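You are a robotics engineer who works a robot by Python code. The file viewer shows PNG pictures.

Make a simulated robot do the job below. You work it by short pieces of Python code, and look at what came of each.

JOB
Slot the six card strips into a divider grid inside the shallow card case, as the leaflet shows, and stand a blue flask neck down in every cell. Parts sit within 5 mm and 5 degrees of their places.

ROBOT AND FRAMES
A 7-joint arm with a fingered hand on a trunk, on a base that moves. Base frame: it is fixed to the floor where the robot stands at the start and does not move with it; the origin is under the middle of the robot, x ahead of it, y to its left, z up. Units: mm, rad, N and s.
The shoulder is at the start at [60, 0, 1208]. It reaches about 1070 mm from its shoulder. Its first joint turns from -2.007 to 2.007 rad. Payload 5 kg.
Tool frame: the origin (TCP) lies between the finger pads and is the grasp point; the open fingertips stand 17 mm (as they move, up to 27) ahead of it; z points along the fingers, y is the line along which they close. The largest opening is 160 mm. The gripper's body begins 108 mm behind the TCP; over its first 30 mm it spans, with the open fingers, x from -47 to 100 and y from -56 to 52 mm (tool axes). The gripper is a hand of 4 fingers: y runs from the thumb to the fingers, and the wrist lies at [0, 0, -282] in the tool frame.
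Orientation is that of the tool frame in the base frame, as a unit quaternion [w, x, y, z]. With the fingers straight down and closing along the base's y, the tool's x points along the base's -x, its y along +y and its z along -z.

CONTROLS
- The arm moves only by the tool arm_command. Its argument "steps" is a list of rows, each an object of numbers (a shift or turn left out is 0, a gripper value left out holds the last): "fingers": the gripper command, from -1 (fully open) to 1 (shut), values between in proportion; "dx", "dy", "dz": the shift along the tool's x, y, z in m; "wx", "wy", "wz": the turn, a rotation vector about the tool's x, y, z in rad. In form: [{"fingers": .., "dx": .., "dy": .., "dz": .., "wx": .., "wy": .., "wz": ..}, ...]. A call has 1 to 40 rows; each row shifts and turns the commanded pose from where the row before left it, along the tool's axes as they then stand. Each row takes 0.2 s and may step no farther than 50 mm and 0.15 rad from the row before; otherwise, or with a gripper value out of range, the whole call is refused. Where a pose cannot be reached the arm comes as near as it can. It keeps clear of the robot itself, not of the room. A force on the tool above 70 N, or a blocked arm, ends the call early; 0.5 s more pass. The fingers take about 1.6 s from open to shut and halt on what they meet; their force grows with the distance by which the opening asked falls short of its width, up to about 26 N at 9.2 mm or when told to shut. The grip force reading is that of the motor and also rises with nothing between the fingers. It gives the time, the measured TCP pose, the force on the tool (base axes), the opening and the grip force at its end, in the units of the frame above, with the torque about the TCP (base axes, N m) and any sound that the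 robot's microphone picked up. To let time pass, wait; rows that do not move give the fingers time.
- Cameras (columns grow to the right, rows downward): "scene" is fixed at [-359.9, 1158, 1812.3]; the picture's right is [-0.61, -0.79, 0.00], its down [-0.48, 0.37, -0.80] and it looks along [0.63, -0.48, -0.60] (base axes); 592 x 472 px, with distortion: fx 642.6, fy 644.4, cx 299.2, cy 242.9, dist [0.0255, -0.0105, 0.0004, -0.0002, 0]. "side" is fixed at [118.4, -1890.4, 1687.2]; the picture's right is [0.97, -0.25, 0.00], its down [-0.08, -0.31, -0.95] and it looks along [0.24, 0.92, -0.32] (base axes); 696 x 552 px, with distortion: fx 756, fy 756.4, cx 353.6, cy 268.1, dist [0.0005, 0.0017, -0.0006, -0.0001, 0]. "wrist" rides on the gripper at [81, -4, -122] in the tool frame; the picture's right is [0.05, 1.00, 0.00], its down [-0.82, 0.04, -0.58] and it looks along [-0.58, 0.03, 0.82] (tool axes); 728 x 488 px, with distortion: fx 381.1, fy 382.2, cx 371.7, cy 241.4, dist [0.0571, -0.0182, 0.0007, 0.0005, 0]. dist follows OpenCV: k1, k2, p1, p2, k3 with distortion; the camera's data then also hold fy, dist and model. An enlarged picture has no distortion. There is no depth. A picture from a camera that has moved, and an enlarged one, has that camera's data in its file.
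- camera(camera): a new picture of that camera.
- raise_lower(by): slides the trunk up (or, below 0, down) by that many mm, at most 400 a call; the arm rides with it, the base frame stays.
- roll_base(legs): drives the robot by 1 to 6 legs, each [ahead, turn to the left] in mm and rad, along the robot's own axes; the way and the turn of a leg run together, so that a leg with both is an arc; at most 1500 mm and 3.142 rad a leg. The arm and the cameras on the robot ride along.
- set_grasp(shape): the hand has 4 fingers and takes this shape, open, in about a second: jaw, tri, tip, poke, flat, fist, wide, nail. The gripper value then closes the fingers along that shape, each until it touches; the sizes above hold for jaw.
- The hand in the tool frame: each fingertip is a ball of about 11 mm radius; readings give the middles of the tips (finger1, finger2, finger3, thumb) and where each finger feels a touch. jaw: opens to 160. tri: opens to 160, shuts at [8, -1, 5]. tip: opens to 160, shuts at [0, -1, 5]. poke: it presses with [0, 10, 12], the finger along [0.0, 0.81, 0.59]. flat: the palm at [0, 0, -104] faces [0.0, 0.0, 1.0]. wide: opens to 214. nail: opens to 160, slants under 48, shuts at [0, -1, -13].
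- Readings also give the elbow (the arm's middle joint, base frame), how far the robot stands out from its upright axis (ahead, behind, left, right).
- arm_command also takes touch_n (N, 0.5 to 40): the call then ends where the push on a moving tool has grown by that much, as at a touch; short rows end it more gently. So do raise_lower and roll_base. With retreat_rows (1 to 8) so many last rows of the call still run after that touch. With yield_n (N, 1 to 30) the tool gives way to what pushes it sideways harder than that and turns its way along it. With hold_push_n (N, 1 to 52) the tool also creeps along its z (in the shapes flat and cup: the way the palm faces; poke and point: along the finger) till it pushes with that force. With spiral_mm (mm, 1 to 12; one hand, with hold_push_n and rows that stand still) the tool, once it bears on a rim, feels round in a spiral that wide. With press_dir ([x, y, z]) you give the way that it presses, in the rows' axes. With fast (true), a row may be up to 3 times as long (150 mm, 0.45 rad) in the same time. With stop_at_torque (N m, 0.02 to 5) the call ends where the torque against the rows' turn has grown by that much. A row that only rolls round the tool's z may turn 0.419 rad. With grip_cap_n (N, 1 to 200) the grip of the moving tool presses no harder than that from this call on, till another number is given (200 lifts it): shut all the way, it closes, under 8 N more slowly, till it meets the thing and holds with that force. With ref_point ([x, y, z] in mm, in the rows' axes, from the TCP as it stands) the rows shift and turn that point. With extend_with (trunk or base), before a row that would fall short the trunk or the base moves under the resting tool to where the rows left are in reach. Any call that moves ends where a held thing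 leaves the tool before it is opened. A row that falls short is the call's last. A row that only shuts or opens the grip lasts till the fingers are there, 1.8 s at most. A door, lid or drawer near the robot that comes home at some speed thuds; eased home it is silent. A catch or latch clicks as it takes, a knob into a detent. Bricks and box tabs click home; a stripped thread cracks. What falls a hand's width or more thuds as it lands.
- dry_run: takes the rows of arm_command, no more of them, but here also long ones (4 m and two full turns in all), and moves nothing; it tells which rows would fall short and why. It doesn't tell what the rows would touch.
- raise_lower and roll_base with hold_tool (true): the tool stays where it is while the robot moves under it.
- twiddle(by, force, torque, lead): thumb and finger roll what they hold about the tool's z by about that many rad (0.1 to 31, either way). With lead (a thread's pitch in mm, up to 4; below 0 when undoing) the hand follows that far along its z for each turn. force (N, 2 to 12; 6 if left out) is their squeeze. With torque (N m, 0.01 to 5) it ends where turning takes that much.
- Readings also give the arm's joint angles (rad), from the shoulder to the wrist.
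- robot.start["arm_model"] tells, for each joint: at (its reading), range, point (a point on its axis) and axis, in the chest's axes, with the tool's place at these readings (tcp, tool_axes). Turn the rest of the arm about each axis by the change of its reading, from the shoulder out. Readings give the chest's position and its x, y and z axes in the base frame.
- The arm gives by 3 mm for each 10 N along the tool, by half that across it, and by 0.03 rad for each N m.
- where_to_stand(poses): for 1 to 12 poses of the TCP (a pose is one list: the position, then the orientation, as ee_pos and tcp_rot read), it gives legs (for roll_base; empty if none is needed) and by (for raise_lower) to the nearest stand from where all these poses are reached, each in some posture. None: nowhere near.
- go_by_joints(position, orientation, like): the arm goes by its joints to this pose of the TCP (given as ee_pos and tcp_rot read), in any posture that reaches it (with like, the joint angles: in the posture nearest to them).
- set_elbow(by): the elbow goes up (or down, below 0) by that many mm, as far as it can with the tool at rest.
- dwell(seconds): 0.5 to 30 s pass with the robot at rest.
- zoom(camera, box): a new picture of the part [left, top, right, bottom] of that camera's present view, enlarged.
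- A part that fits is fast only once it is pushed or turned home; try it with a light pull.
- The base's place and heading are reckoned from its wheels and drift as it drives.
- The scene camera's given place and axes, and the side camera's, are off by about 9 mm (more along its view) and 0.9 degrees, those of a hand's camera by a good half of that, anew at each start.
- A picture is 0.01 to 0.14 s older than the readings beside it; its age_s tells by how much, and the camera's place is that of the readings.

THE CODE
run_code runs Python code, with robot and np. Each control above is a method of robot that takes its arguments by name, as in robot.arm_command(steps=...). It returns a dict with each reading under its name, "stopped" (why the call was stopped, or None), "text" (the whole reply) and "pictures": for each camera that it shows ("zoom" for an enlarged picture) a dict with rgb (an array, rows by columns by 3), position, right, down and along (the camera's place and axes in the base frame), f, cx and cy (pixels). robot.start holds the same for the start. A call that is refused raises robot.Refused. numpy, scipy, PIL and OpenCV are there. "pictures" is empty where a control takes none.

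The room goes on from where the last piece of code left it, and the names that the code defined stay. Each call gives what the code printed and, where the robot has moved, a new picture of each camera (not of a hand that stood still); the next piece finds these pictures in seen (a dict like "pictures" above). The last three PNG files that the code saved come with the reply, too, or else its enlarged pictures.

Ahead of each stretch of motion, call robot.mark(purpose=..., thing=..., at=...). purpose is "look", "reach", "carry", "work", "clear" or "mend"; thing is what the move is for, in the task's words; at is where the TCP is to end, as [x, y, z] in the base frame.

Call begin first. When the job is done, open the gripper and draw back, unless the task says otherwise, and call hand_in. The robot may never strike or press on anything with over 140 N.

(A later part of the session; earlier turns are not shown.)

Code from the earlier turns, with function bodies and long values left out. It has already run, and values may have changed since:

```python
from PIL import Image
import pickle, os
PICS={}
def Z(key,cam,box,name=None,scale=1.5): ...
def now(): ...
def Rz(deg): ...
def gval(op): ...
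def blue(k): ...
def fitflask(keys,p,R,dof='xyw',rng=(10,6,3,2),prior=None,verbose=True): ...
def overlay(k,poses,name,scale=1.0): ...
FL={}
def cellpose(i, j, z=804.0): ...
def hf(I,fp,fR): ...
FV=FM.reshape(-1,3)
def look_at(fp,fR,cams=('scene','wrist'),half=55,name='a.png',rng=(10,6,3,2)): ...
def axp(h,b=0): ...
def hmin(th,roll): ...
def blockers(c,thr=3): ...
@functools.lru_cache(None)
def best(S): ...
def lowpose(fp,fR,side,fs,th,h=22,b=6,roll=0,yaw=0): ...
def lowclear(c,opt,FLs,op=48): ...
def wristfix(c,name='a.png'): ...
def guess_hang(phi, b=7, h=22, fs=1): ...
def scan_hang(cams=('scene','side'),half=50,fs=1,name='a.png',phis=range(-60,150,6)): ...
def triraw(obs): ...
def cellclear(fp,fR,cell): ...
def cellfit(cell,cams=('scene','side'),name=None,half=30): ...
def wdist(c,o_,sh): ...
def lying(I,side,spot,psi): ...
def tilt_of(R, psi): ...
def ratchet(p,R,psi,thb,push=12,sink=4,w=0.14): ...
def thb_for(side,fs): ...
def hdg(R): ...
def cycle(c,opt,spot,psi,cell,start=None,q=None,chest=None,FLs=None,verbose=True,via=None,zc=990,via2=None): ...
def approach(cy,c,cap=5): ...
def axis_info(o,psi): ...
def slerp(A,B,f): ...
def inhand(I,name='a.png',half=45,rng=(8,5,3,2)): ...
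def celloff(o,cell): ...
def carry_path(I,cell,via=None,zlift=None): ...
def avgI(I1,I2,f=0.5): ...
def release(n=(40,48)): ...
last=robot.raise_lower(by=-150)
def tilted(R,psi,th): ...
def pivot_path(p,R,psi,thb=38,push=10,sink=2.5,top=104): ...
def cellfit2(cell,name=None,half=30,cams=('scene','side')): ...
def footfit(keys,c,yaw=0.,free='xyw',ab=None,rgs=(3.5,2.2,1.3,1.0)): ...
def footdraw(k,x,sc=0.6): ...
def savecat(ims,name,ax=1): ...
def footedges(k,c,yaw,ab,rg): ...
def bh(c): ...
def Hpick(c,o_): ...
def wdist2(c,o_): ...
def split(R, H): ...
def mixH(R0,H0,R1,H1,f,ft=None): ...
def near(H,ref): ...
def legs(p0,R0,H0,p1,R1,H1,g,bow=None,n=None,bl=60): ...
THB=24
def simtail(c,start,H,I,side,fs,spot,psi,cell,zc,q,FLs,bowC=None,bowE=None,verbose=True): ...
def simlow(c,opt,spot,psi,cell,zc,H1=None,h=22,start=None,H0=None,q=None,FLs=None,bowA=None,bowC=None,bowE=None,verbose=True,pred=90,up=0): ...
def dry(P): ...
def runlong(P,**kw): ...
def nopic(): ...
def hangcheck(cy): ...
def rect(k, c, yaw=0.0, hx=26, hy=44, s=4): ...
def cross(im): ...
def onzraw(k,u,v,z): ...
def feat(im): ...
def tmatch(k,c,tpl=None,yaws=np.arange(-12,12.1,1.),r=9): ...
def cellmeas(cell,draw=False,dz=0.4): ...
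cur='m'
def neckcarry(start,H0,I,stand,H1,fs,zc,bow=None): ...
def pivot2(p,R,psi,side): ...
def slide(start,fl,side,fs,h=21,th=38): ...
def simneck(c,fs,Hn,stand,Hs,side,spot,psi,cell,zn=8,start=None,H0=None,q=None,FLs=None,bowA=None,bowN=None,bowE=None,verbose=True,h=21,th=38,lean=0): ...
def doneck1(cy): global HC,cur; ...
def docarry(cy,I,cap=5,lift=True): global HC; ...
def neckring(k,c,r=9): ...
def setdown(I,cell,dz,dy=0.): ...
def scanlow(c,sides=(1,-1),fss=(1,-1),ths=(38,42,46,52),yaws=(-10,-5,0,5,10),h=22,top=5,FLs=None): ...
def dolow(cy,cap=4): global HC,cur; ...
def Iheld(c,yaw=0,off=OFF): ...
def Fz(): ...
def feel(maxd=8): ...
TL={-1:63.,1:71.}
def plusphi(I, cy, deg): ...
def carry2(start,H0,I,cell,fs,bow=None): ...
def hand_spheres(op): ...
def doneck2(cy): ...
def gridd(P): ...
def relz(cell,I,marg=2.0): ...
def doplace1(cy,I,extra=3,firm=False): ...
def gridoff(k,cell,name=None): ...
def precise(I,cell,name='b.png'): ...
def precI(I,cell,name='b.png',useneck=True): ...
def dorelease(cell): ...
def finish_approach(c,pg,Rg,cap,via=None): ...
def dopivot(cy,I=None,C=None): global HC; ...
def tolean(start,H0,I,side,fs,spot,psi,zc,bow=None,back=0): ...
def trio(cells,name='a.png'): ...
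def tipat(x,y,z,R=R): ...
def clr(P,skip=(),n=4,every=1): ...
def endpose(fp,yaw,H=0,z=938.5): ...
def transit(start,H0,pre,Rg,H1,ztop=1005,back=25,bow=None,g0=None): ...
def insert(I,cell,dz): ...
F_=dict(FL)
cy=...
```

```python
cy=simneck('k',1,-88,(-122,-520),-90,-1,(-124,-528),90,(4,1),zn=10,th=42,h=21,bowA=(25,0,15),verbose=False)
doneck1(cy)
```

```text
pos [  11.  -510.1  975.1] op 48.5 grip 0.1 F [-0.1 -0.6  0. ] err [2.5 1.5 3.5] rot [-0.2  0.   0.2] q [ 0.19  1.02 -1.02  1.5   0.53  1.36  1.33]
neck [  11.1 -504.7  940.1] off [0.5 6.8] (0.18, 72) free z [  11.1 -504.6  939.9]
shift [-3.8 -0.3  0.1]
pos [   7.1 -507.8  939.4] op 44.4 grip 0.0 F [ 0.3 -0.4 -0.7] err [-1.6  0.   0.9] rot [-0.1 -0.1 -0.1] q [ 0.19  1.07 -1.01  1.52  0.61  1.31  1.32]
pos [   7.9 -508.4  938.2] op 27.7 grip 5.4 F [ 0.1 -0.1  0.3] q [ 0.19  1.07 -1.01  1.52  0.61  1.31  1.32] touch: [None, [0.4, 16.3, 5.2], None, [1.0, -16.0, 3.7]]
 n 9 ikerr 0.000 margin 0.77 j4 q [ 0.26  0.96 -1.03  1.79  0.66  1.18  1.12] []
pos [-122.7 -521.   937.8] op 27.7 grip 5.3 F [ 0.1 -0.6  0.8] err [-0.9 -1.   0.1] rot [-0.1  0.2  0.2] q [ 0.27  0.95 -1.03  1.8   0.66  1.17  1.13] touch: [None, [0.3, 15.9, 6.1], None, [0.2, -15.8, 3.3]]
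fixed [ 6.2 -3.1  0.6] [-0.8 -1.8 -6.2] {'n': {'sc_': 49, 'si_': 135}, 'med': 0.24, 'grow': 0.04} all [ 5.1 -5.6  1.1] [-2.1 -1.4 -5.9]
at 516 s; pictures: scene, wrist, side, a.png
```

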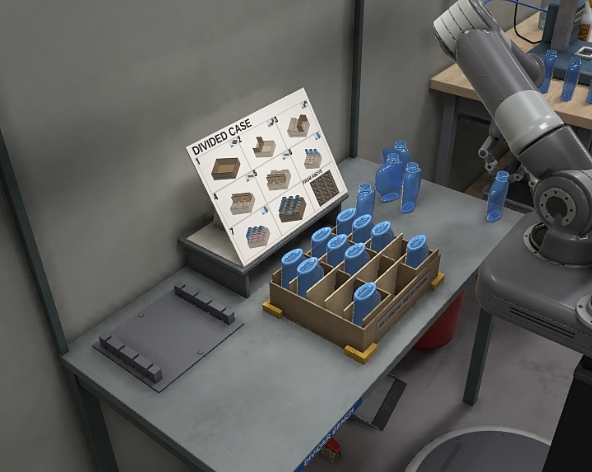

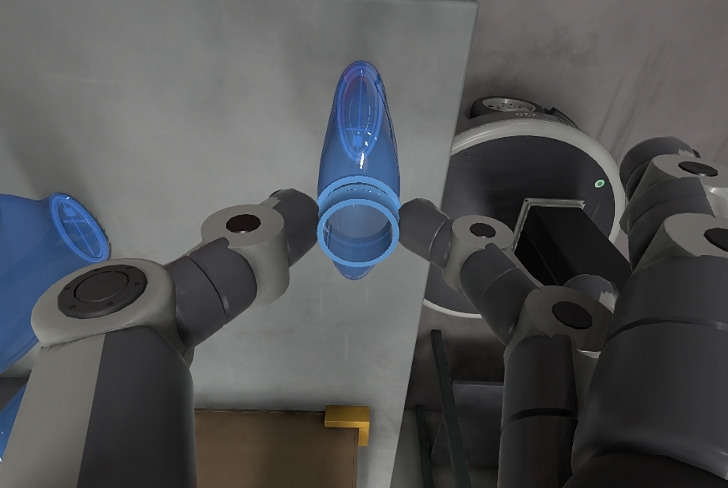

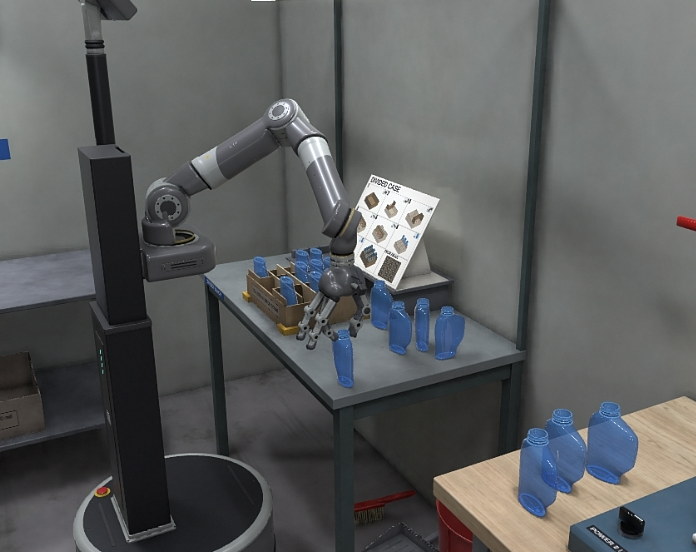

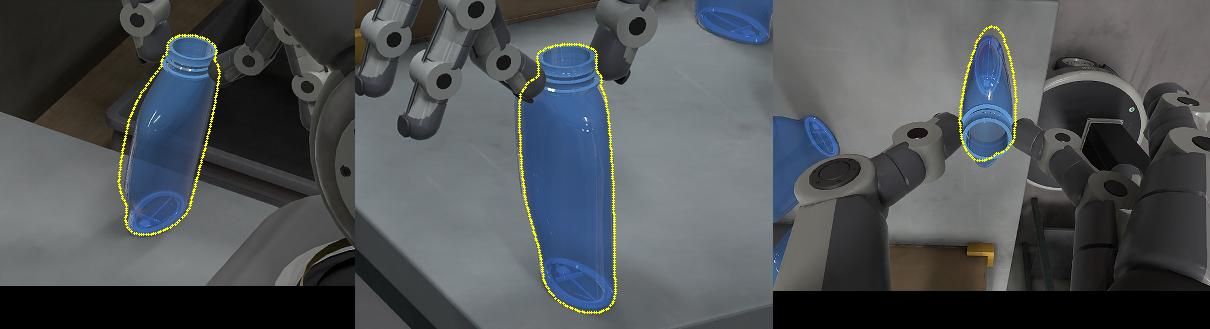

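```python
FL[cur]=(FL[cur][0]+[1.5,-3.3,0],Rz(-1.0)@FL[cur][1])
doneck2(cy); I=dopivot(cy,Iheld(cur,off=0))
```

```text
pos [-123.  -523.6  825.3] op 48.3 grip 0.0 F [-1.  -0.2  0.3] err [0.8 1.3 0.5] rot [-0.  -0.2  0.1] q [ 0.89  1.44 -0.62  0.89  0.12  2.14  0.94]
pos [-122.8 -523.7  825.6] op 29.2 grip 4.1 F [-0.7  0.4 -0.2] q [ 0.89  1.44 -0.63  0.9   0.12  2.13  0.94] touch: [None, [0.2, 15.5, 5.4], None, [0.2, -18.4, 4.6]]
pinch [ 4.2 -1.  21.8]
 n 12 ikerr 0.000 margin 0.54 j4 q [ 0.18  1.04 -0.86  2.02  1.42  0.48  0.92] [(20.1, 'hand', 'table', 11)]
pos [-124.  -526.1  838. ] op 27.9 grip 3.8 F [ 0.6 -0.2  1.7] err [2.  0.1 1.2] rot [ 0.4 -0.1 -0.2] q [ 0.16  1.08 -0.89  2.01  1.41  0.53  0.93] touch: [None, [1.0, 16.5, 5.2], None, [-0.8, -16.7, 4.0]]
pos [-125.8 -512.5  909.9] op 27.5 grip 1.1 F [ 0.1 -0.2 -0.4] err [-1.8 -0.6 -0.7] rot [-0.1 -0.1  0.2] q [ 0.61  1.09 -0.8   1.43  0.34  1.68  1.02] touch: [None, [-1.6, 16.4, 5.8], None, [-1.1, -16.9, 5.4]]
flask [-125.6 -512.5  926.1] moved [-1.8  2.5 -1.9] [ 4.1 -3.   0.8] {'n': {'sc_': 70, 'si_': 78}, 'med': 0.66, 'grow': 0.03}
guess 5 phi 9.2 out-of-plane -2.2 yaw -2.2 pinch [ 9.7 -0.7 18.6]
flask tilt 149.7 hand tilt 23.9 phi 6.6 oop -1.5 yaw -4.8 pinch [13.9  1.2 18.9] low 799.8
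at 528 s; pictures: scene, wrist, side, a.png
```

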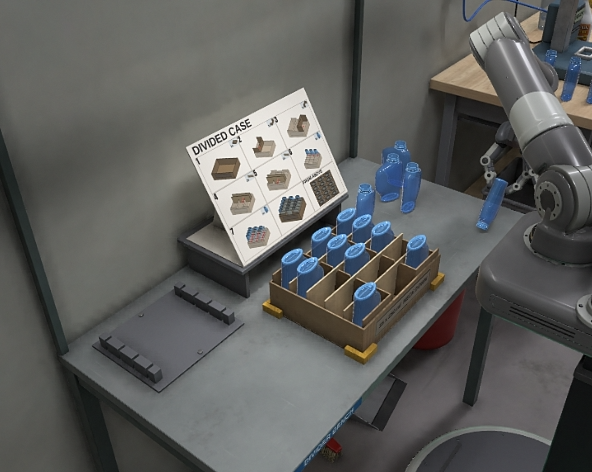

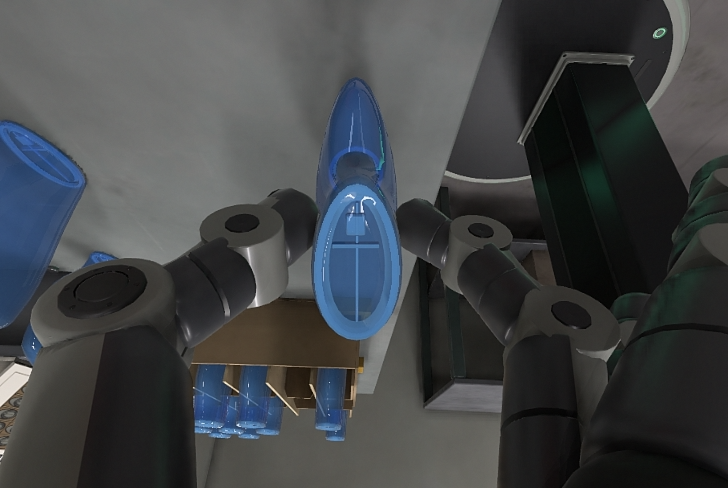

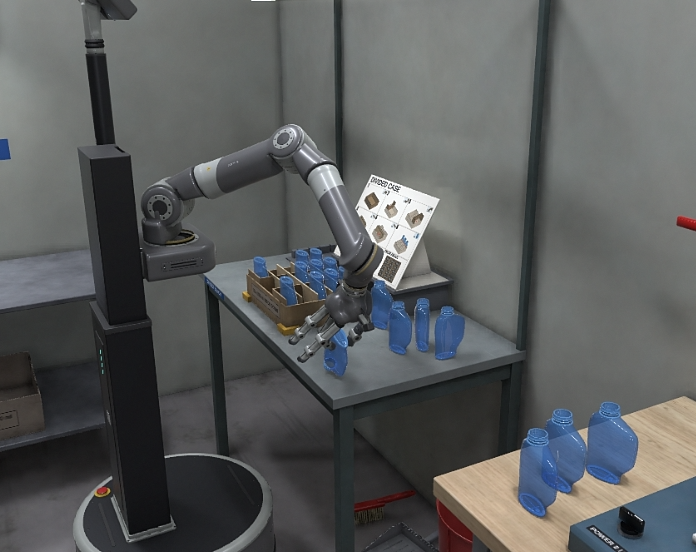

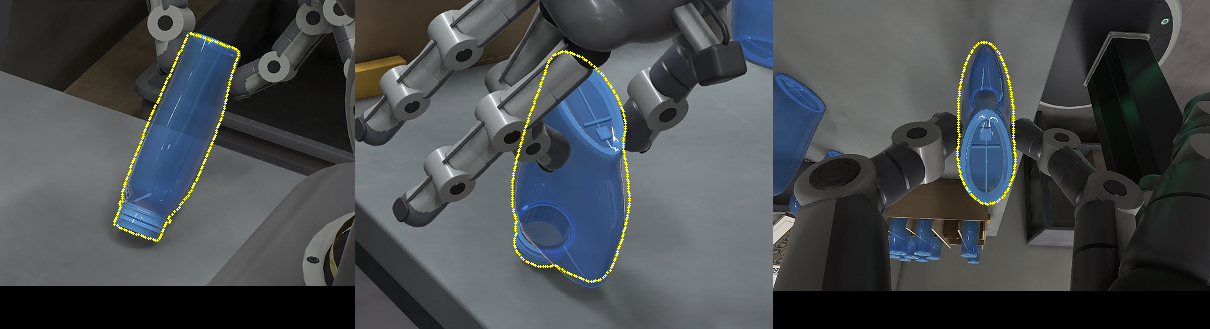

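```python
cell=cy['cell']; I=doplace1(cy,I,extra=0,firm=True)
```

```text
pos [-125.8 -512.5  909.7] op 27.1 grip 3.1 F [-0.7 -0.3  0. ] q [ 0.61  1.09 -0.8   1.43  0.34  1.68  1.02] touch: [None, [-1.2, 16.2, 5.4], None, [-1.7, -16.9, 4.1]]
 n 19 ikerr 0.000 margin 0.17 j4 q [-1.6   1.   -1.75  2.4   0.53  1.44  2.08] [(13.0, 'flask', 'case', 18), (24.2, 'flask', 'i', 13)]
pos [-102.4   -2.6 1042. ] op 25.4 grip 2.8 F [ 0.2  0.3 -0.1] err [-0.3  0.6 -1.1] rot [-0.1  0.4  0.1] q [-1.59  1.07 -1.76  2.4   0.54  1.51  2.02] touch: [None, [-1.2, 15.6, 6.0], None, [-1.8, -16.7, 5.2]]
foot [ -1.5  -3.  113.1] neck [ -0.2  -3.  113.1] rot [ 0.  -0.5 -4.3] {'n': {'sc_': 84, 'si_': 86}, 'med': 0.51, 'grow': -1.03}
foot [ -1.1  -3.2 113.1] neck [ -0.4  -2.7 113.1] rot [ 0.2 -0.3 -4.6] {'n': {'sc_': 82, 'si_': 89, 'w': 30}, 'med': 0.54, 'grow': -1.05}
release at -0.5
z 113.1 scene foot [-3.6 -2.3] -3.0 0.72 | grid [1.6 5. ] 74.4 26.2 wrist foot [-0.8 -7.4] -2.0 0.54 neck [ 1.3 -3.2] 26
  used foot [ -2.   -4.8 113.1] neck [ -0.   -1.5 113.1] rot [ 1.4 -0.8 -2.7]  pinch [ 9.  -0.5 19.9]
 n 8 ikerr 0.000 margin 0.14 j4 q [-1.5   1.2  -1.48  2.43  0.85  1.38  1.96] [(13.2, 'flask', 'f', 7), (16.9, 'flask', 'i', 7), (17.5, 'flask', 'table', 7), (19.6, 'hand', 'case', 7)]
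cell clearance 2.3
pos [-98.9   1.9 939.6] op 25.7 grip 3.1 F [-0.4 -1.2 -0.1] err [ 1.4  0.1 -3. ] rot [-0.1 -0.3 -0.1] q [-1.5   1.21 -1.48  2.43  0.86  1.39  1.96] touch: [None, [-0.4, 15.4, 5.3], None, [-2.0, -16.8, 4.9]]
z 10.5 scene foot [-0.4  0.8] 1.0 0.80 | grid [0.8 4.8] 74.6 28.4 wrist foot [1.3 0.5] 0.0 0.65 neck [4.9 0.4] 30
  used foot [ 0.7  0.6 10.5] neck [ 3.8  0.5 10.5] rot [-0.1 -1.2  0.3]  pinch [ 9.5 -0.7 19.9]
release height -0.5
at 535 s; pictures: scene, wrist, side, a.png, b.png
```

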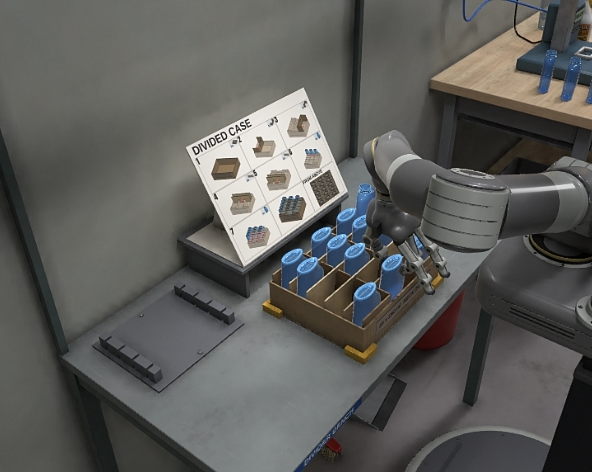

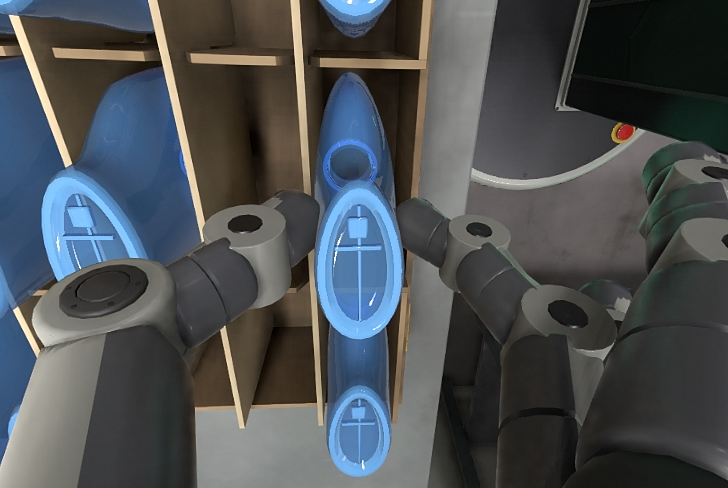

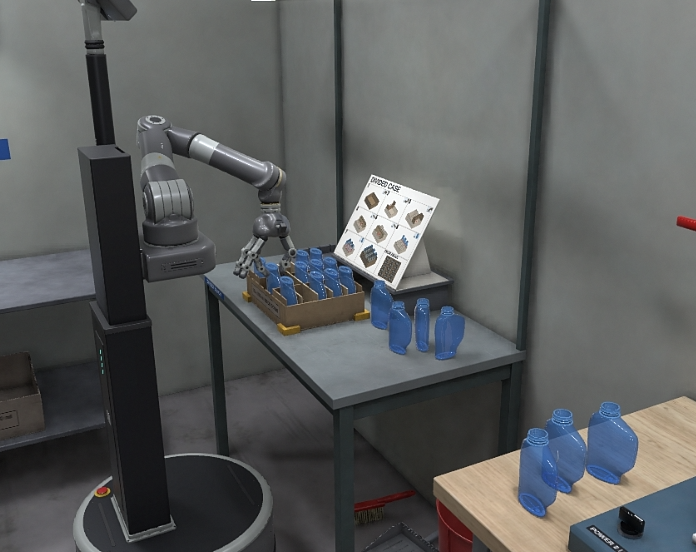

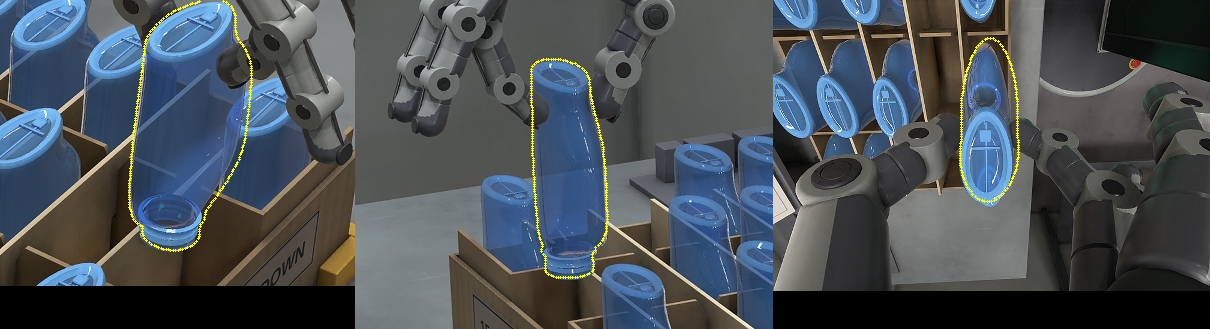

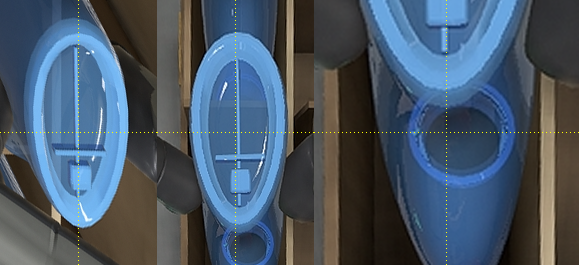

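```python
pf,Rf=hf(I,cellpose(*cell)[0]+[0,0,0],cellpose(*cell)[1]); clr([(pf,Rf,gval(36)),(pf,Rf,gval(48))])
assert dry([(pf,Rf,1.0)])
setdown(I,cell,0.0); dorelease(cell)
```

```text
[-100.     1.3  929.1] 36 [(5.9, 'grid'), (22.2, 'g'), (59.3, 'i'), (60.3, 'j')]
[-100.     1.3  929.1] 48 [(8.2, 'grid'), (21.0, 'g'), (58.7, 'j'), (61.1, 'i')]
pos [-100.8    1.5  930.5] op 25.4 grip 2.6 F [ 1.   1.  -0.3] err [-0.9  0.2  1.4] rot [ 0.  -0.1 -0.1] q [-1.48  1.22 -1.45  2.42  0.87  1.39  1.96] touch: [None, [-0.9, 15.6, 6.3], None, [-2.5, -17.4, 4.9]]
pos [-100.8    1.7  930.4] op 49.1 grip 0.0 F [ 0.1 -0.6  0.4] err [ 0.1  0.2 -0.1] rot [0. 0. 0.] q [-1.48  1.22 -1.45  2.42  0.88  1.39  1.96]
cell (4, 1) off [-0.3 -0. ] yaw 1.0 score 0.80
   wrist [ 2.  -1.3] 0.0 0.62 neck [ 2.  -0.7] 28 grid [0.8 4.4] 85.8 36.9
at 537 s; pictures: scene, wrist, side, a.png
```

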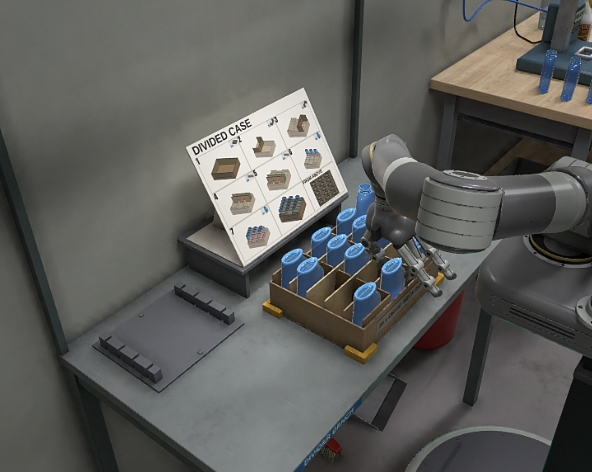

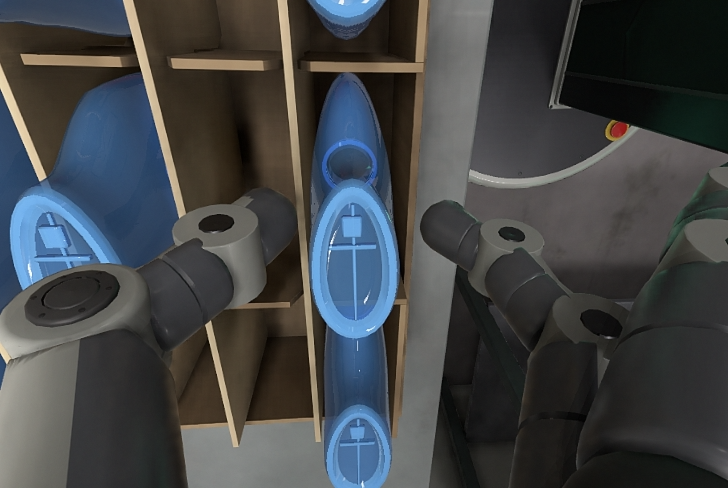

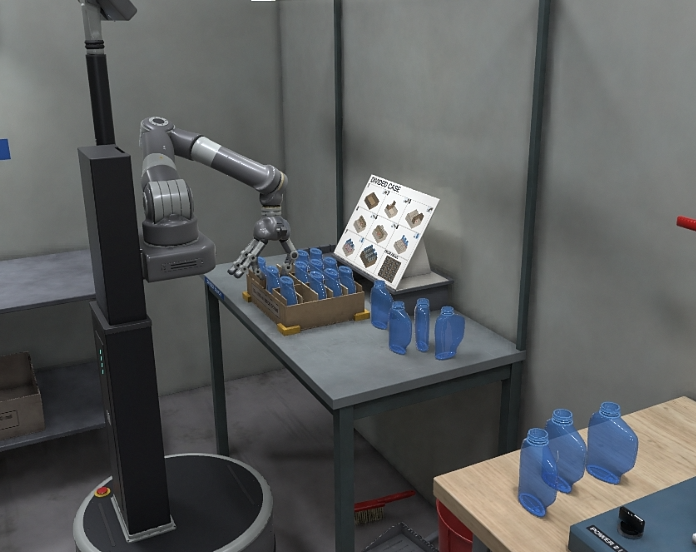

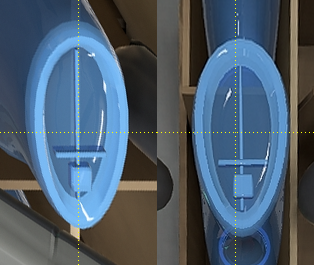

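```python
scanlow('c',top=6,yaws=(0,3,5,7,10))
for spot,psi in [((-100,-400),-80),((-60,-400),-80),((-40,-380),-80)]:
    print(spot); cy=simlow('c',(-1,-1,38,0,7),spot,psi,(2,2),None,h=22,pred=80)
nopic()
```

```text
c 11.6 b (-1, -1, 38, 0, 10) -73 530
c 9.4 b (-1, -1, 38, 0, 7) -76 537
c 6.8 b (-1, -1, 38, 0, 5) -78 541
c 4.2 b (-1, -1, 38, 0, 3) -80 546
c 0.5 b (-1, -1, 38, 0, 0) -83 554
c -10.1 b (-1, 1, 38, 0, 5) 102 545
(-100, -400)
A n 15 ikerr 0.000 margin 0.15 j4 q [-0.64  1.43 -1.25  1.98  1.38  0.65  1.45] [(2.5, 'hand', 'k', 0), (15.2, 'hand', 'c', 14), (20.7, 'hand', 'case', 0), (22.4, 'hand', 'd', 14)]
B n 6 ikerr 0.000 margin 0.60 j4 q [-0.49  1.54 -1.17  1.84  1.52  0.6   1.39] [(3.2, 'hand', 'table', 5), (9.4, 'hand', 'b', 5), (21.3, 'hand', 'd', 0)]
C n 12 ikerr 0.000 margin 0.67 j4 q [ 0.31  1.21 -0.91  1.66  0.58  1.6   0.84] [(4.3, 'hand', 'table', 0), (12.9, 'hand', 'b', 0)]
D n 15 ikerr 0.000 margin 0.26 j4 q [-0.35  1.07 -1.21  2.3   1.49  0.72  0.78] [(19.3, 'hand', 'table', 5)]
  swing (53, 'edge')
E n 26 ikerr 0.000 margin 0.27 j4 q [-1.25  0.48 -0.98  2.03  0.1   1.05 -0.2 ] [(13.0, 'flask', 'case', 25), (14.0, 'flask', 'l', 25), (23.0, 'flask', 'e', 15), (23.2, 'flask', 'g', 25)]
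F dz 36 n 6 ikerr 0.000 margin 0.50 j4 q [-1.15  0.61 -0.85  2.07  0.3   0.88 -0.25] [(2.0, 'hand', 'n', 5), (14.6, 'hand', 'l', 5)]
(-60, -400)
A n 15 ikerr 0.000 margin 0.15 j4 q [-0.64  1.43 -1.25  1.98  1.38  0.65  1.45] [(2.5, 'hand', 'k', 0), (15.2, 'hand', 'c', 14), (20.7, 'hand', 'case', 0), (22.4, 'hand', 'd', 14)]
B n 6 ikerr 0.000 margin 0.60 j4 q [-0.49  1.54 -1.17  1.84  1.52  0.6   1.39] [(3.2, 'hand', 'table', 5), (9.4, 'hand', 'b', 5), (21.3, 'hand', 'd', 0)]
C n 12 ikerr 0.000 margin 0.70 j4 q [ 0.29  1.23 -0.9   1.57  0.57  1.64  0.91] [(4.3, 'hand', 'table', 0), (12.3, 'hand', 'b', 0)]
D n 15 ikerr 0.000 margin 0.36 j4 q [-0.38  1.13 -1.22  2.21  1.39  0.75  0.94] [(19.3, 'hand', 'table', 5)]
  swing (53, 'edge')
E n 26 ikerr 0.000 margin 0.37 j4 q [-1.22  0.46 -0.93  2.03  0.06  1.04 -0.17] [(13.0, 'flask', 'case', 25), (14.0, 'flask', 'l', 25), (21.5, 'flask', 'e', 14), (23.2, 'flask', 'g', 25)]
F dz 36 n 6 ikerr 0.000 margin 0.50 j4 q [-1.12  0.59 -0.81  2.07  0.26  0.86 -0.21] [(2.0, 'hand', 'n', 5), (14.6, 'hand', 'l', 5)]
(-40, -380)
A n 15 ikerr 0.000 margin 0.15 j4 q [-0.64  1.43 -1.25  1.98  1.38  0.65  1.45] [(2.5, 'hand', 'k', 0), (15.2, 'hand', 'c', 14), (20.7, 'hand', 'case', 0), (22.4, 'hand', 'd', 14)]
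B n 6 ikerr 0.000 margin 0.60 j4 q [-0.49  1.54 -1.17  1.84  1.52  0.6   1.39] [(3.2, 'hand', 'table', 5), (9.4, 'hand', 'b', 5), (21.3, 'hand', 'd', 0)]
C n 12 ikerr 0.000 margin 0.70 j4 q [ 0.24  1.23 -0.89  1.58  0.59  1.64  0.95] [(4.3, 'hand', 'table', 0), (12.1, 'hand', 'b', 0)]
D n 15 ikerr 0.000 margin 0.37 j4 q [-0.45  1.15 -1.23  2.19  1.34  0.77  1.04] [(19.3, 'hand', 'table', 5)]
  swing (73, 'edge')
E n 26 ikerr 0.000 margin 0.38 j4 q [-1.21  0.45 -0.92  2.03  0.05  1.04 -0.16] [(13.0, 'flask', 'case', 25), (14.0, 'flask', 'l', 25), (20.7, 'flask', 'e', 14), (23.2, 'flask', 'g', 25)]
F dz 36 n 6 ikerr 0.000 margin 0.50 j4 q [-1.11  0.59 -0.8   2.07  0.25  0.86 -0.2 ] [(2.0, 'hand', 'n', 5), (14.6, 'hand', 'l', 5)]
at 537 s; pictures: a.png
```

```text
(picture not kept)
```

```python
cy['purpose']='carry'; dolow(cy)
```

```text
pos [  87.6 -369.4  890.7] op 49.7 grip 0.1 F [-0.8 -0.1  0.3] err [2.  1.4 1.6] rot [-0.   0.1 -0.1] q [-0.64  1.43 -1.25  1.97  1.36  0.65  1.46]
flask [ 100.  -412.4  800.1] moved [0.6 5.9 0. ] [ 0.   0.  -0.8] {'n': {'w': 60}, 'med': 0.39, 'grow': -0.73}
wrist offset [0.6 5.9 0. ] in tool [-4.4 -2.  -3.5] {'n': {'w': 60}, 'med': 0.39, 'grow': -0.73}
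pos [  97.5 -417.3  825.3] op 48.8 grip 0.0 F [ 0.2  1.  -0.5] err [ 0.  -2.1 -0.7] rot [0.1 0.  0.2] q [-0.49  1.53 -1.16  1.84  1.52  0.58  1.38]
pos [  97.4 -417.2  825.6] op 31.5 grip 4.3 F [ 0.5 -0.8  0.4] q [-0.49  1.53 -1.16  1.84  1.52  0.58  1.38] touch: [None, [1.3, 16.7, 6.2], None, [-0.4, -18.2, 1.4]]
pinch [ 4.9  0.1 21.6]
at 543 s; pictures: scene, wrist, side, 850_zoom.png
```

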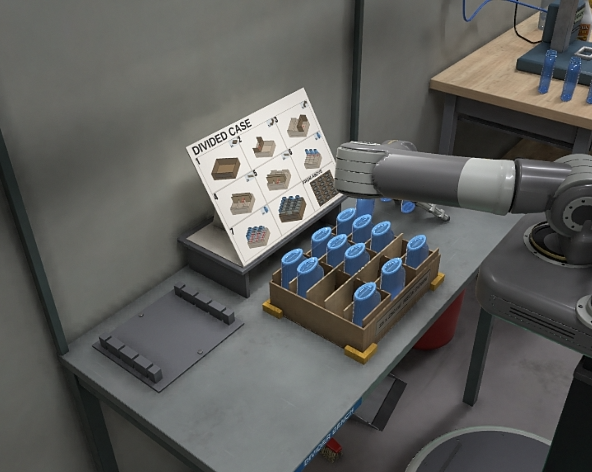

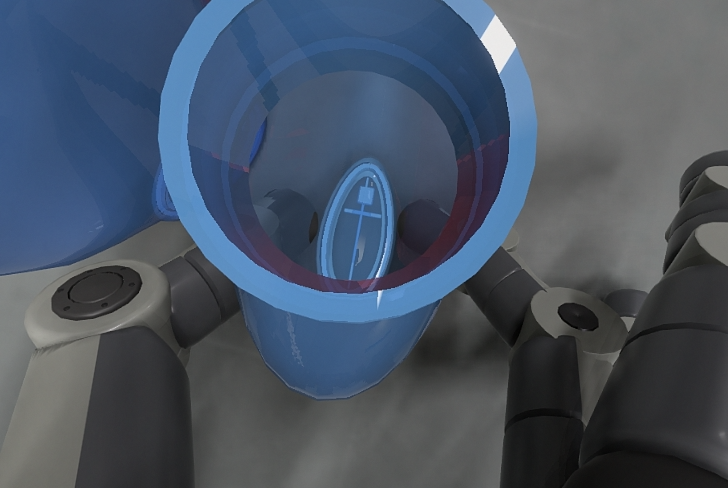

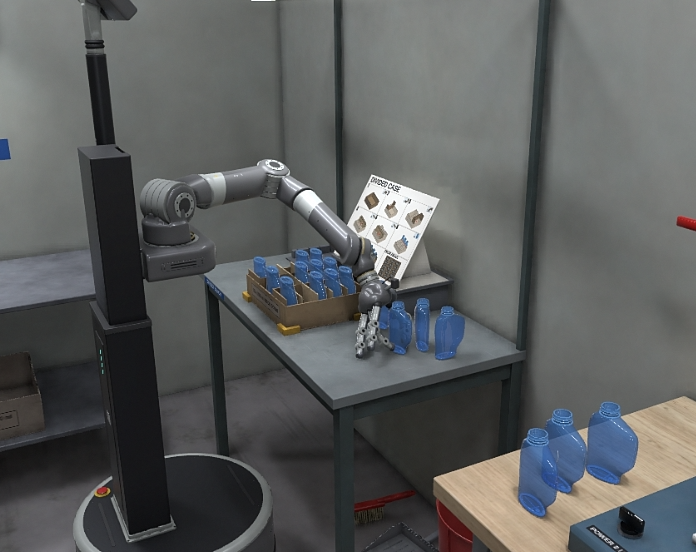

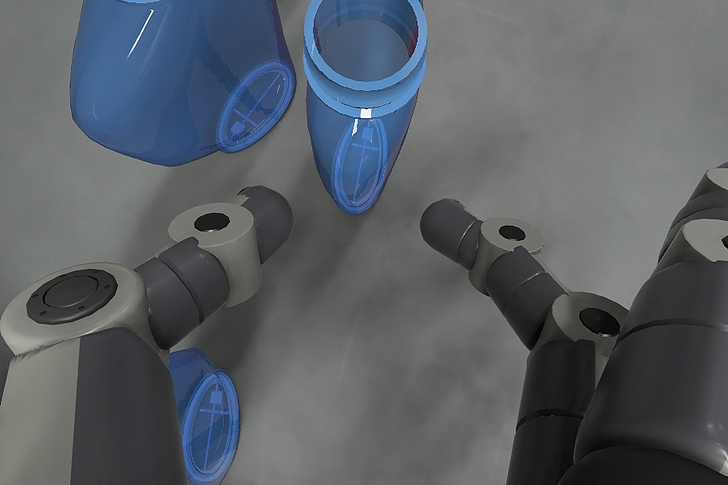

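```python
I=dopivot(cy,Iheld(cur,7))
```

```text
n 12 ikerr 0.000 margin 0.70 j4 q [ 0.25  1.23 -0.88  1.58  0.59  1.63  0.95] [(12.5, 'hand', 'b', 0), (13.8, 'hand', 'table', 0)]
pos [ -42.2 -382.3  835.7] op 29.9 grip 4.6 F [0.5 0.4 1.9] err [-0.6  0.2 -0.3] rot [-0.1 -0.   0.2] q [ 0.24  1.23 -0.89  1.58  0.6   1.63  0.95] touch: [None, [0.0, 15.6, 4.9], None, [-1.2, -16.9, 3.8]]
pos [ -40.  -394.8  911.8] op 28.1 grip 1.2 F [-0.8 -1.1  0. ] err [-0.1  1.1  1.2] rot [ 0.  -0.2 -0.3] q [-0.45  1.15 -1.24  2.2   1.35  0.77  1.04] touch: [None, [1.6, 15.9, 5.7], None, [2.1, -16.5, 5.0]]
flask [ -37.8 -401.6  932. ] moved [  1.  -11.6   2.6] [ 4.4 -2.2 -4.9] {'n': {'sc_': 44, 'si_': 114}, 'med': 0.37, 'grow': -1.54}
guess -10 phi -6.0 out-of-plane 0.1 yaw -5.7 pinch [16.8 -0.6 18.9]
flask tilt 150.0 hand tilt 24.0 phi 5.9 oop -0.1 yaw -6.5 pinch [16.4 -0.8 18.7] low 802.4
at 550 s; pictures: scene, wrist, side, a.png
```

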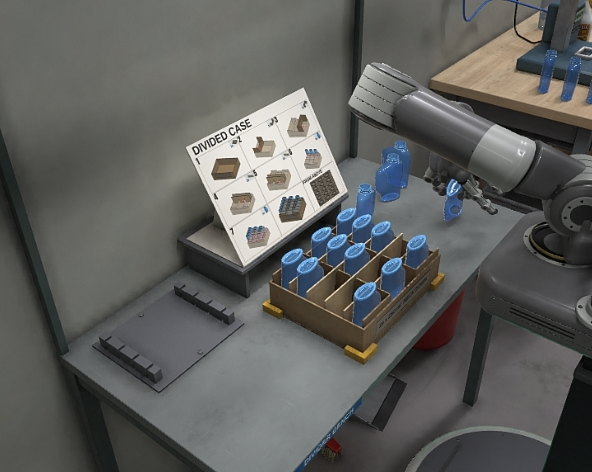

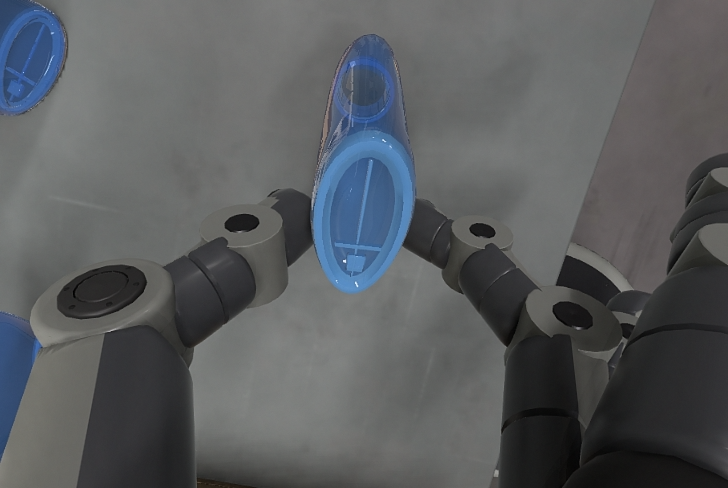

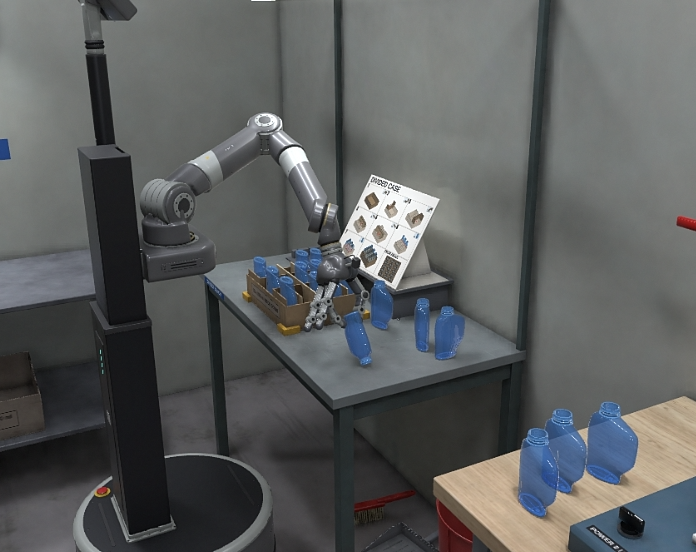

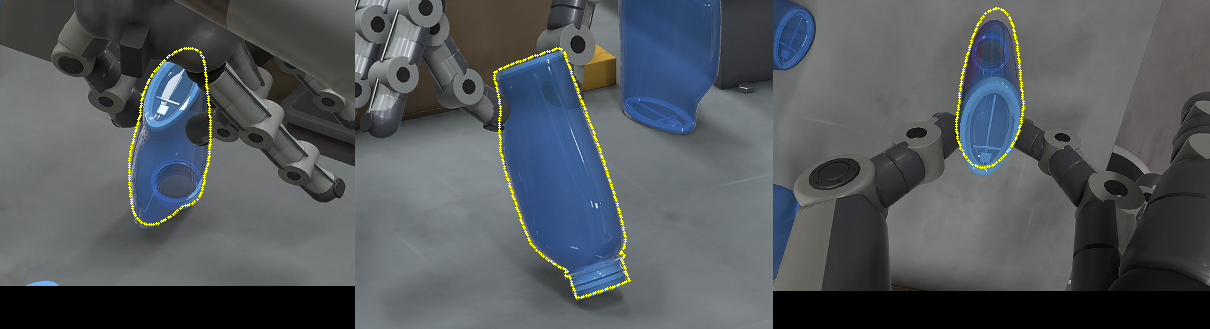

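```python
cell=cy['cell']; I=(I[0]+now()[1].T@np.array([0,3.5,0]),I[1]); I=doplace1(cy,I,extra=0,firm=True)
```

```text
pos [ -40.1 -394.8  911.5] op 28.2 grip 2.7 F [-0.6 -0.4  0. ] q [-0.45  1.16 -1.24  2.2   1.35  0.77  1.04] touch: [None, [2.0, 15.8, 6.1], None, [2.1, -16.0, 4.4]]
 n 26 ikerr 0.000 margin 0.37 j4 q [-1.21  0.43 -0.92  2.05  0.04  1.01 -0.25] [(13.0, 'flask', 'case', 25), (14.0, 'flask', 'l', 25), (21.1, 'flask', 'e', 14), (23.2, 'flask', 'g', 25)]
pos [ -40.  -393.4 1027.2] op 13.3 grip 0.1 F [-1.5 -0.5 -0.5] err [ -43.3 -499.7  -14.4] rot [   4.8  -22.8 -159.6] q [-0.36  0.87 -1.38  2.05  0.73  1.12  0.89] STOPPED: stopped in row 6: the held thing left the tool; the commanded pose is now the measured one
Traceback (most recent call last):
  File "code223", line 1, in <module>
    cell=cy['cell']; I=(I[0]+now()[1].T@np.array([0,3.5,0]),I[1]); I=doplace1(cy,I,extra=0,firm=True)
                                                                     ~~~~~~~~^^^^^^^^^^^^^^^^^^^^^^^^
  File "code175", line 18, in doplace1
    I=docarry(cy,plusphi(I,cy,extra)); I=precI(I,cell,None)
  File "code159", line 6, in docarry
    mark('carry','blue flask',hf(I,*cellpose(*cell))[0]); runlong(E,grip_cap_n=cap); HC=H
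                                                          ~~~~~~~^^^^^^^^^^^^^^^^^^
  File "code141", line 7, in runlong
    run(P[i:i+40],**kw); assert not last['stopped']
                                ^^^^^^^^^^^^^^^^^^^
AssertionError
at 552 s; pictures: scene, wrist, side
```

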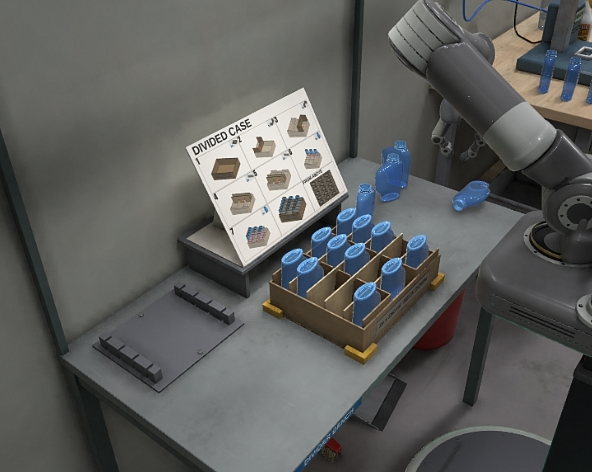

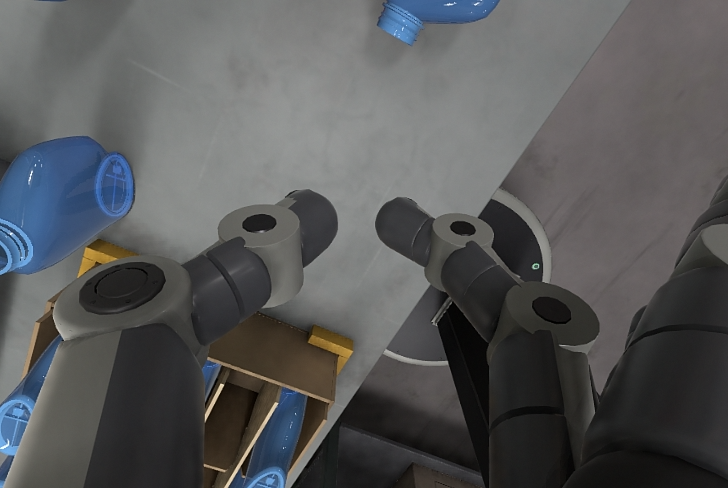

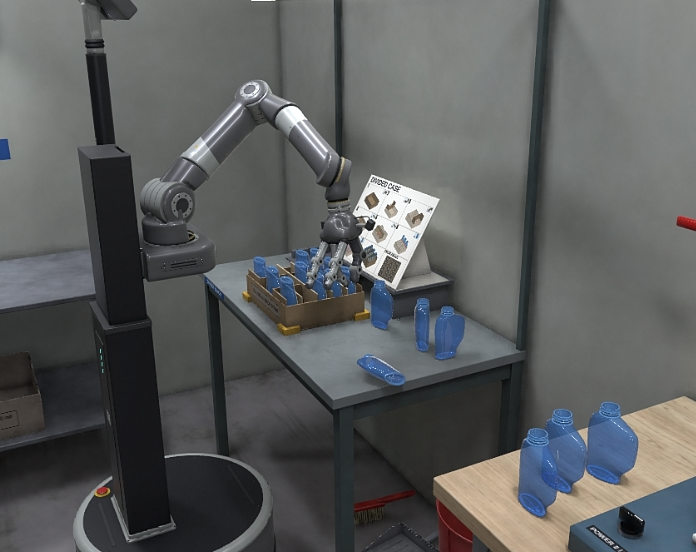

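```python
print(last['text'])
r=robot.camera(camera='side'); print(r.get('time'))
z=robot.zoom(camera='side',box=[330,320,450,415]); z2=robot.zoom(camera='scene',box=[425,160,515,232])
```

```text
time: 551.8
ee_pos: [561.0, -45.6, 1027.2]
tcp_rot: [0.048, 0.903, -0.419, 0.078]
force: [-1.3, -0.8, -0.5]
moment: [0.04, -0.04, 0.01]
opening: 13.3
grip_force: 0.1
shape: tip
fingertips: [[29.9, 124.2, -13.7], [-0.2, 16.5, 6.8], [-30.0, 124.0, -15.4], [-0.1, -20.0, 3.5]]
joint angles: [-0.365, 0.873, -1.382, 2.051, 0.73, 1.117, 0.894]
elbow: [375.6, 327.8, 1452.4]
joints allow a turn about the tool's z of: [3.142, -5.411]
trunk travel left (down, up): [-817.0, 173.0]
robot x, y, heading: [51.6, 168.0, 0.264]
stands out: [510.0, 302.0, 345.0, 431.0]
chest position: [51.6, 166.8, 1208.1]
chest axes: [[0.9651, 0.2619, 0.0003], [-0.2619, 0.9651, 0.0002], [-0.0003, -0.0003, 1.0]]
stopped in row 6: the held thing left the tool; the commanded pose is now the measured one
None
at 552 s; pictures: 870_zoom.png, 871_zoom.png
```

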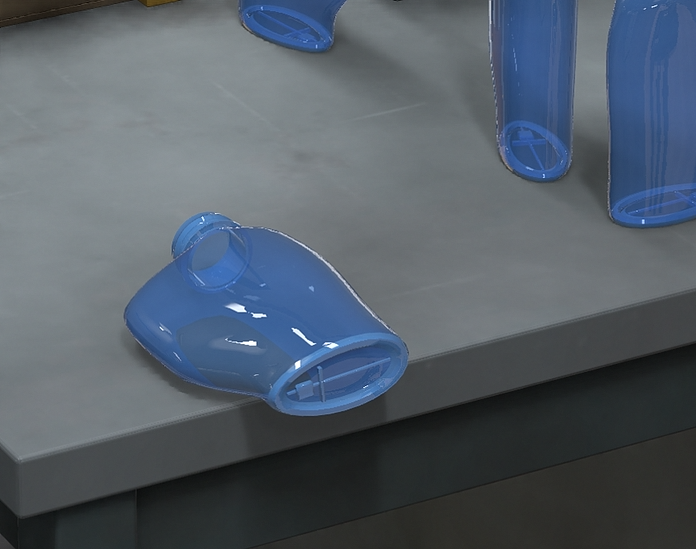

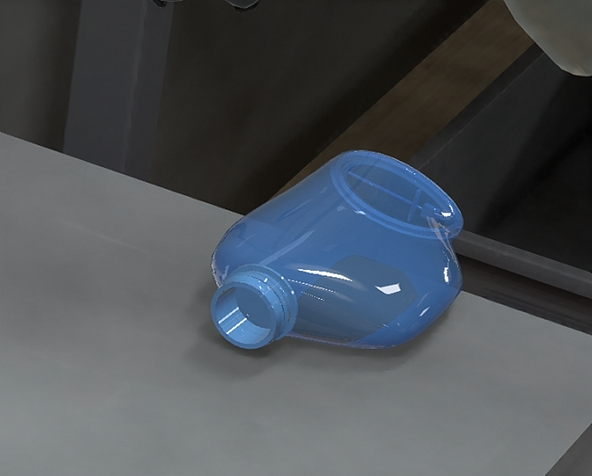

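```python
print(TL,THB)
Z('si_','side',[330,320,450,415]); Z('sc_','scene',[425,160,515,232])
print(PICS['si_']['rgb'].shape,PICS['sc_']['rgb'].shape)
```

```text
{-1: 63.0, 1: 71.0} 24
(549, 696, 3) (476, 592, 3)
at 552 s; pictures: 872_zoom.png, 873_zoom.png
```

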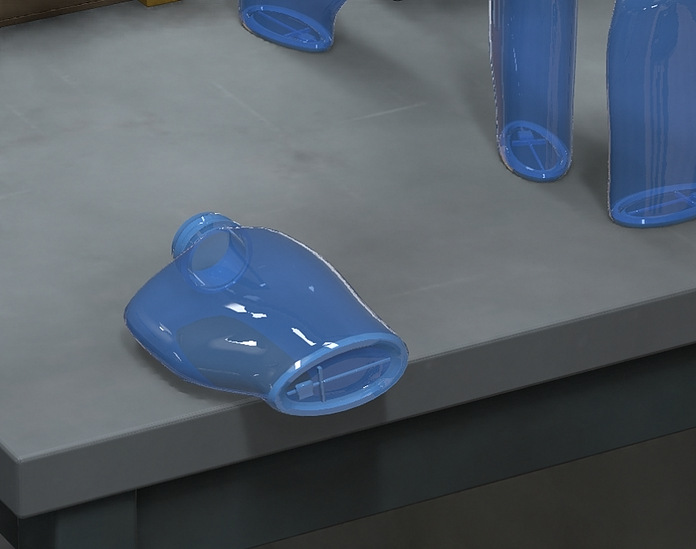

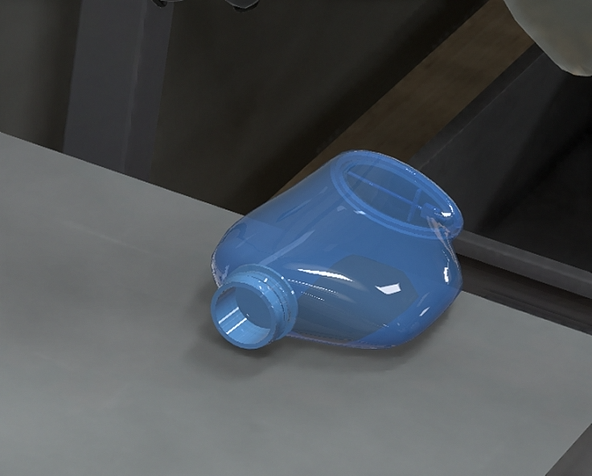

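```python
nk=triraw([('si_',203,245),('sc_',242,316)]); ft=triraw([('si_',341,377),('sc_',397,194)]); print(nk,ft,np.linalg.norm(nk-ft))
a=(nk-ft)/np.linalg.norm(nk-ft); b=np.cross([0,0,1.],a); b/=np.linalg.norm(b); print(b)
b=b if b[0]<0 else -b
fR=np.c_[b,np.cross(a,b),a]
o=fitflask(['sc_','si_'],ft,fR,dof='all',rng=(8,5,3,2)); print(o[1].round(3)); fpL,fRL=o[:2]
print('low',(fpL+FV@fRL.T)[:,2].min(),'neck',fpL+fRL@[0,0,133.5],'com',fpL+fRL@[8.5,0,68])
ims=[]
for k in ('sc_','si_'): overlay(k,[o[:2]],'tmp.png',1.0); ims.append(np.array(Image.open('tmp.png')))
os.remove('tmp.png'); savecat(ims,'a.png')
```

```text
[ -37.42 -481.23  819.47] [ -44.93 -619.63  817.4 ] 138.62158885352213
[-1.    0.05  0.  ]
flask [ -45.3 -620.9  817.2] moved [-0.4 -1.3 -0.2] [ 0.  -5.5 -0. ] {'n': {'sc_': 83, 'si_': 83}, 'med': 0.5, 'grow': -0.02}
[[-0.99 -0.1   0.05]
 [ 0.05 -0.01  1.  ]
 [-0.1   0.99  0.02]]
low 796.4523762066074 neck [ -38.26 -487.61  819.89] com [ -50.16 -552.54  817.77]
at 552 s; pictures: a.png
```

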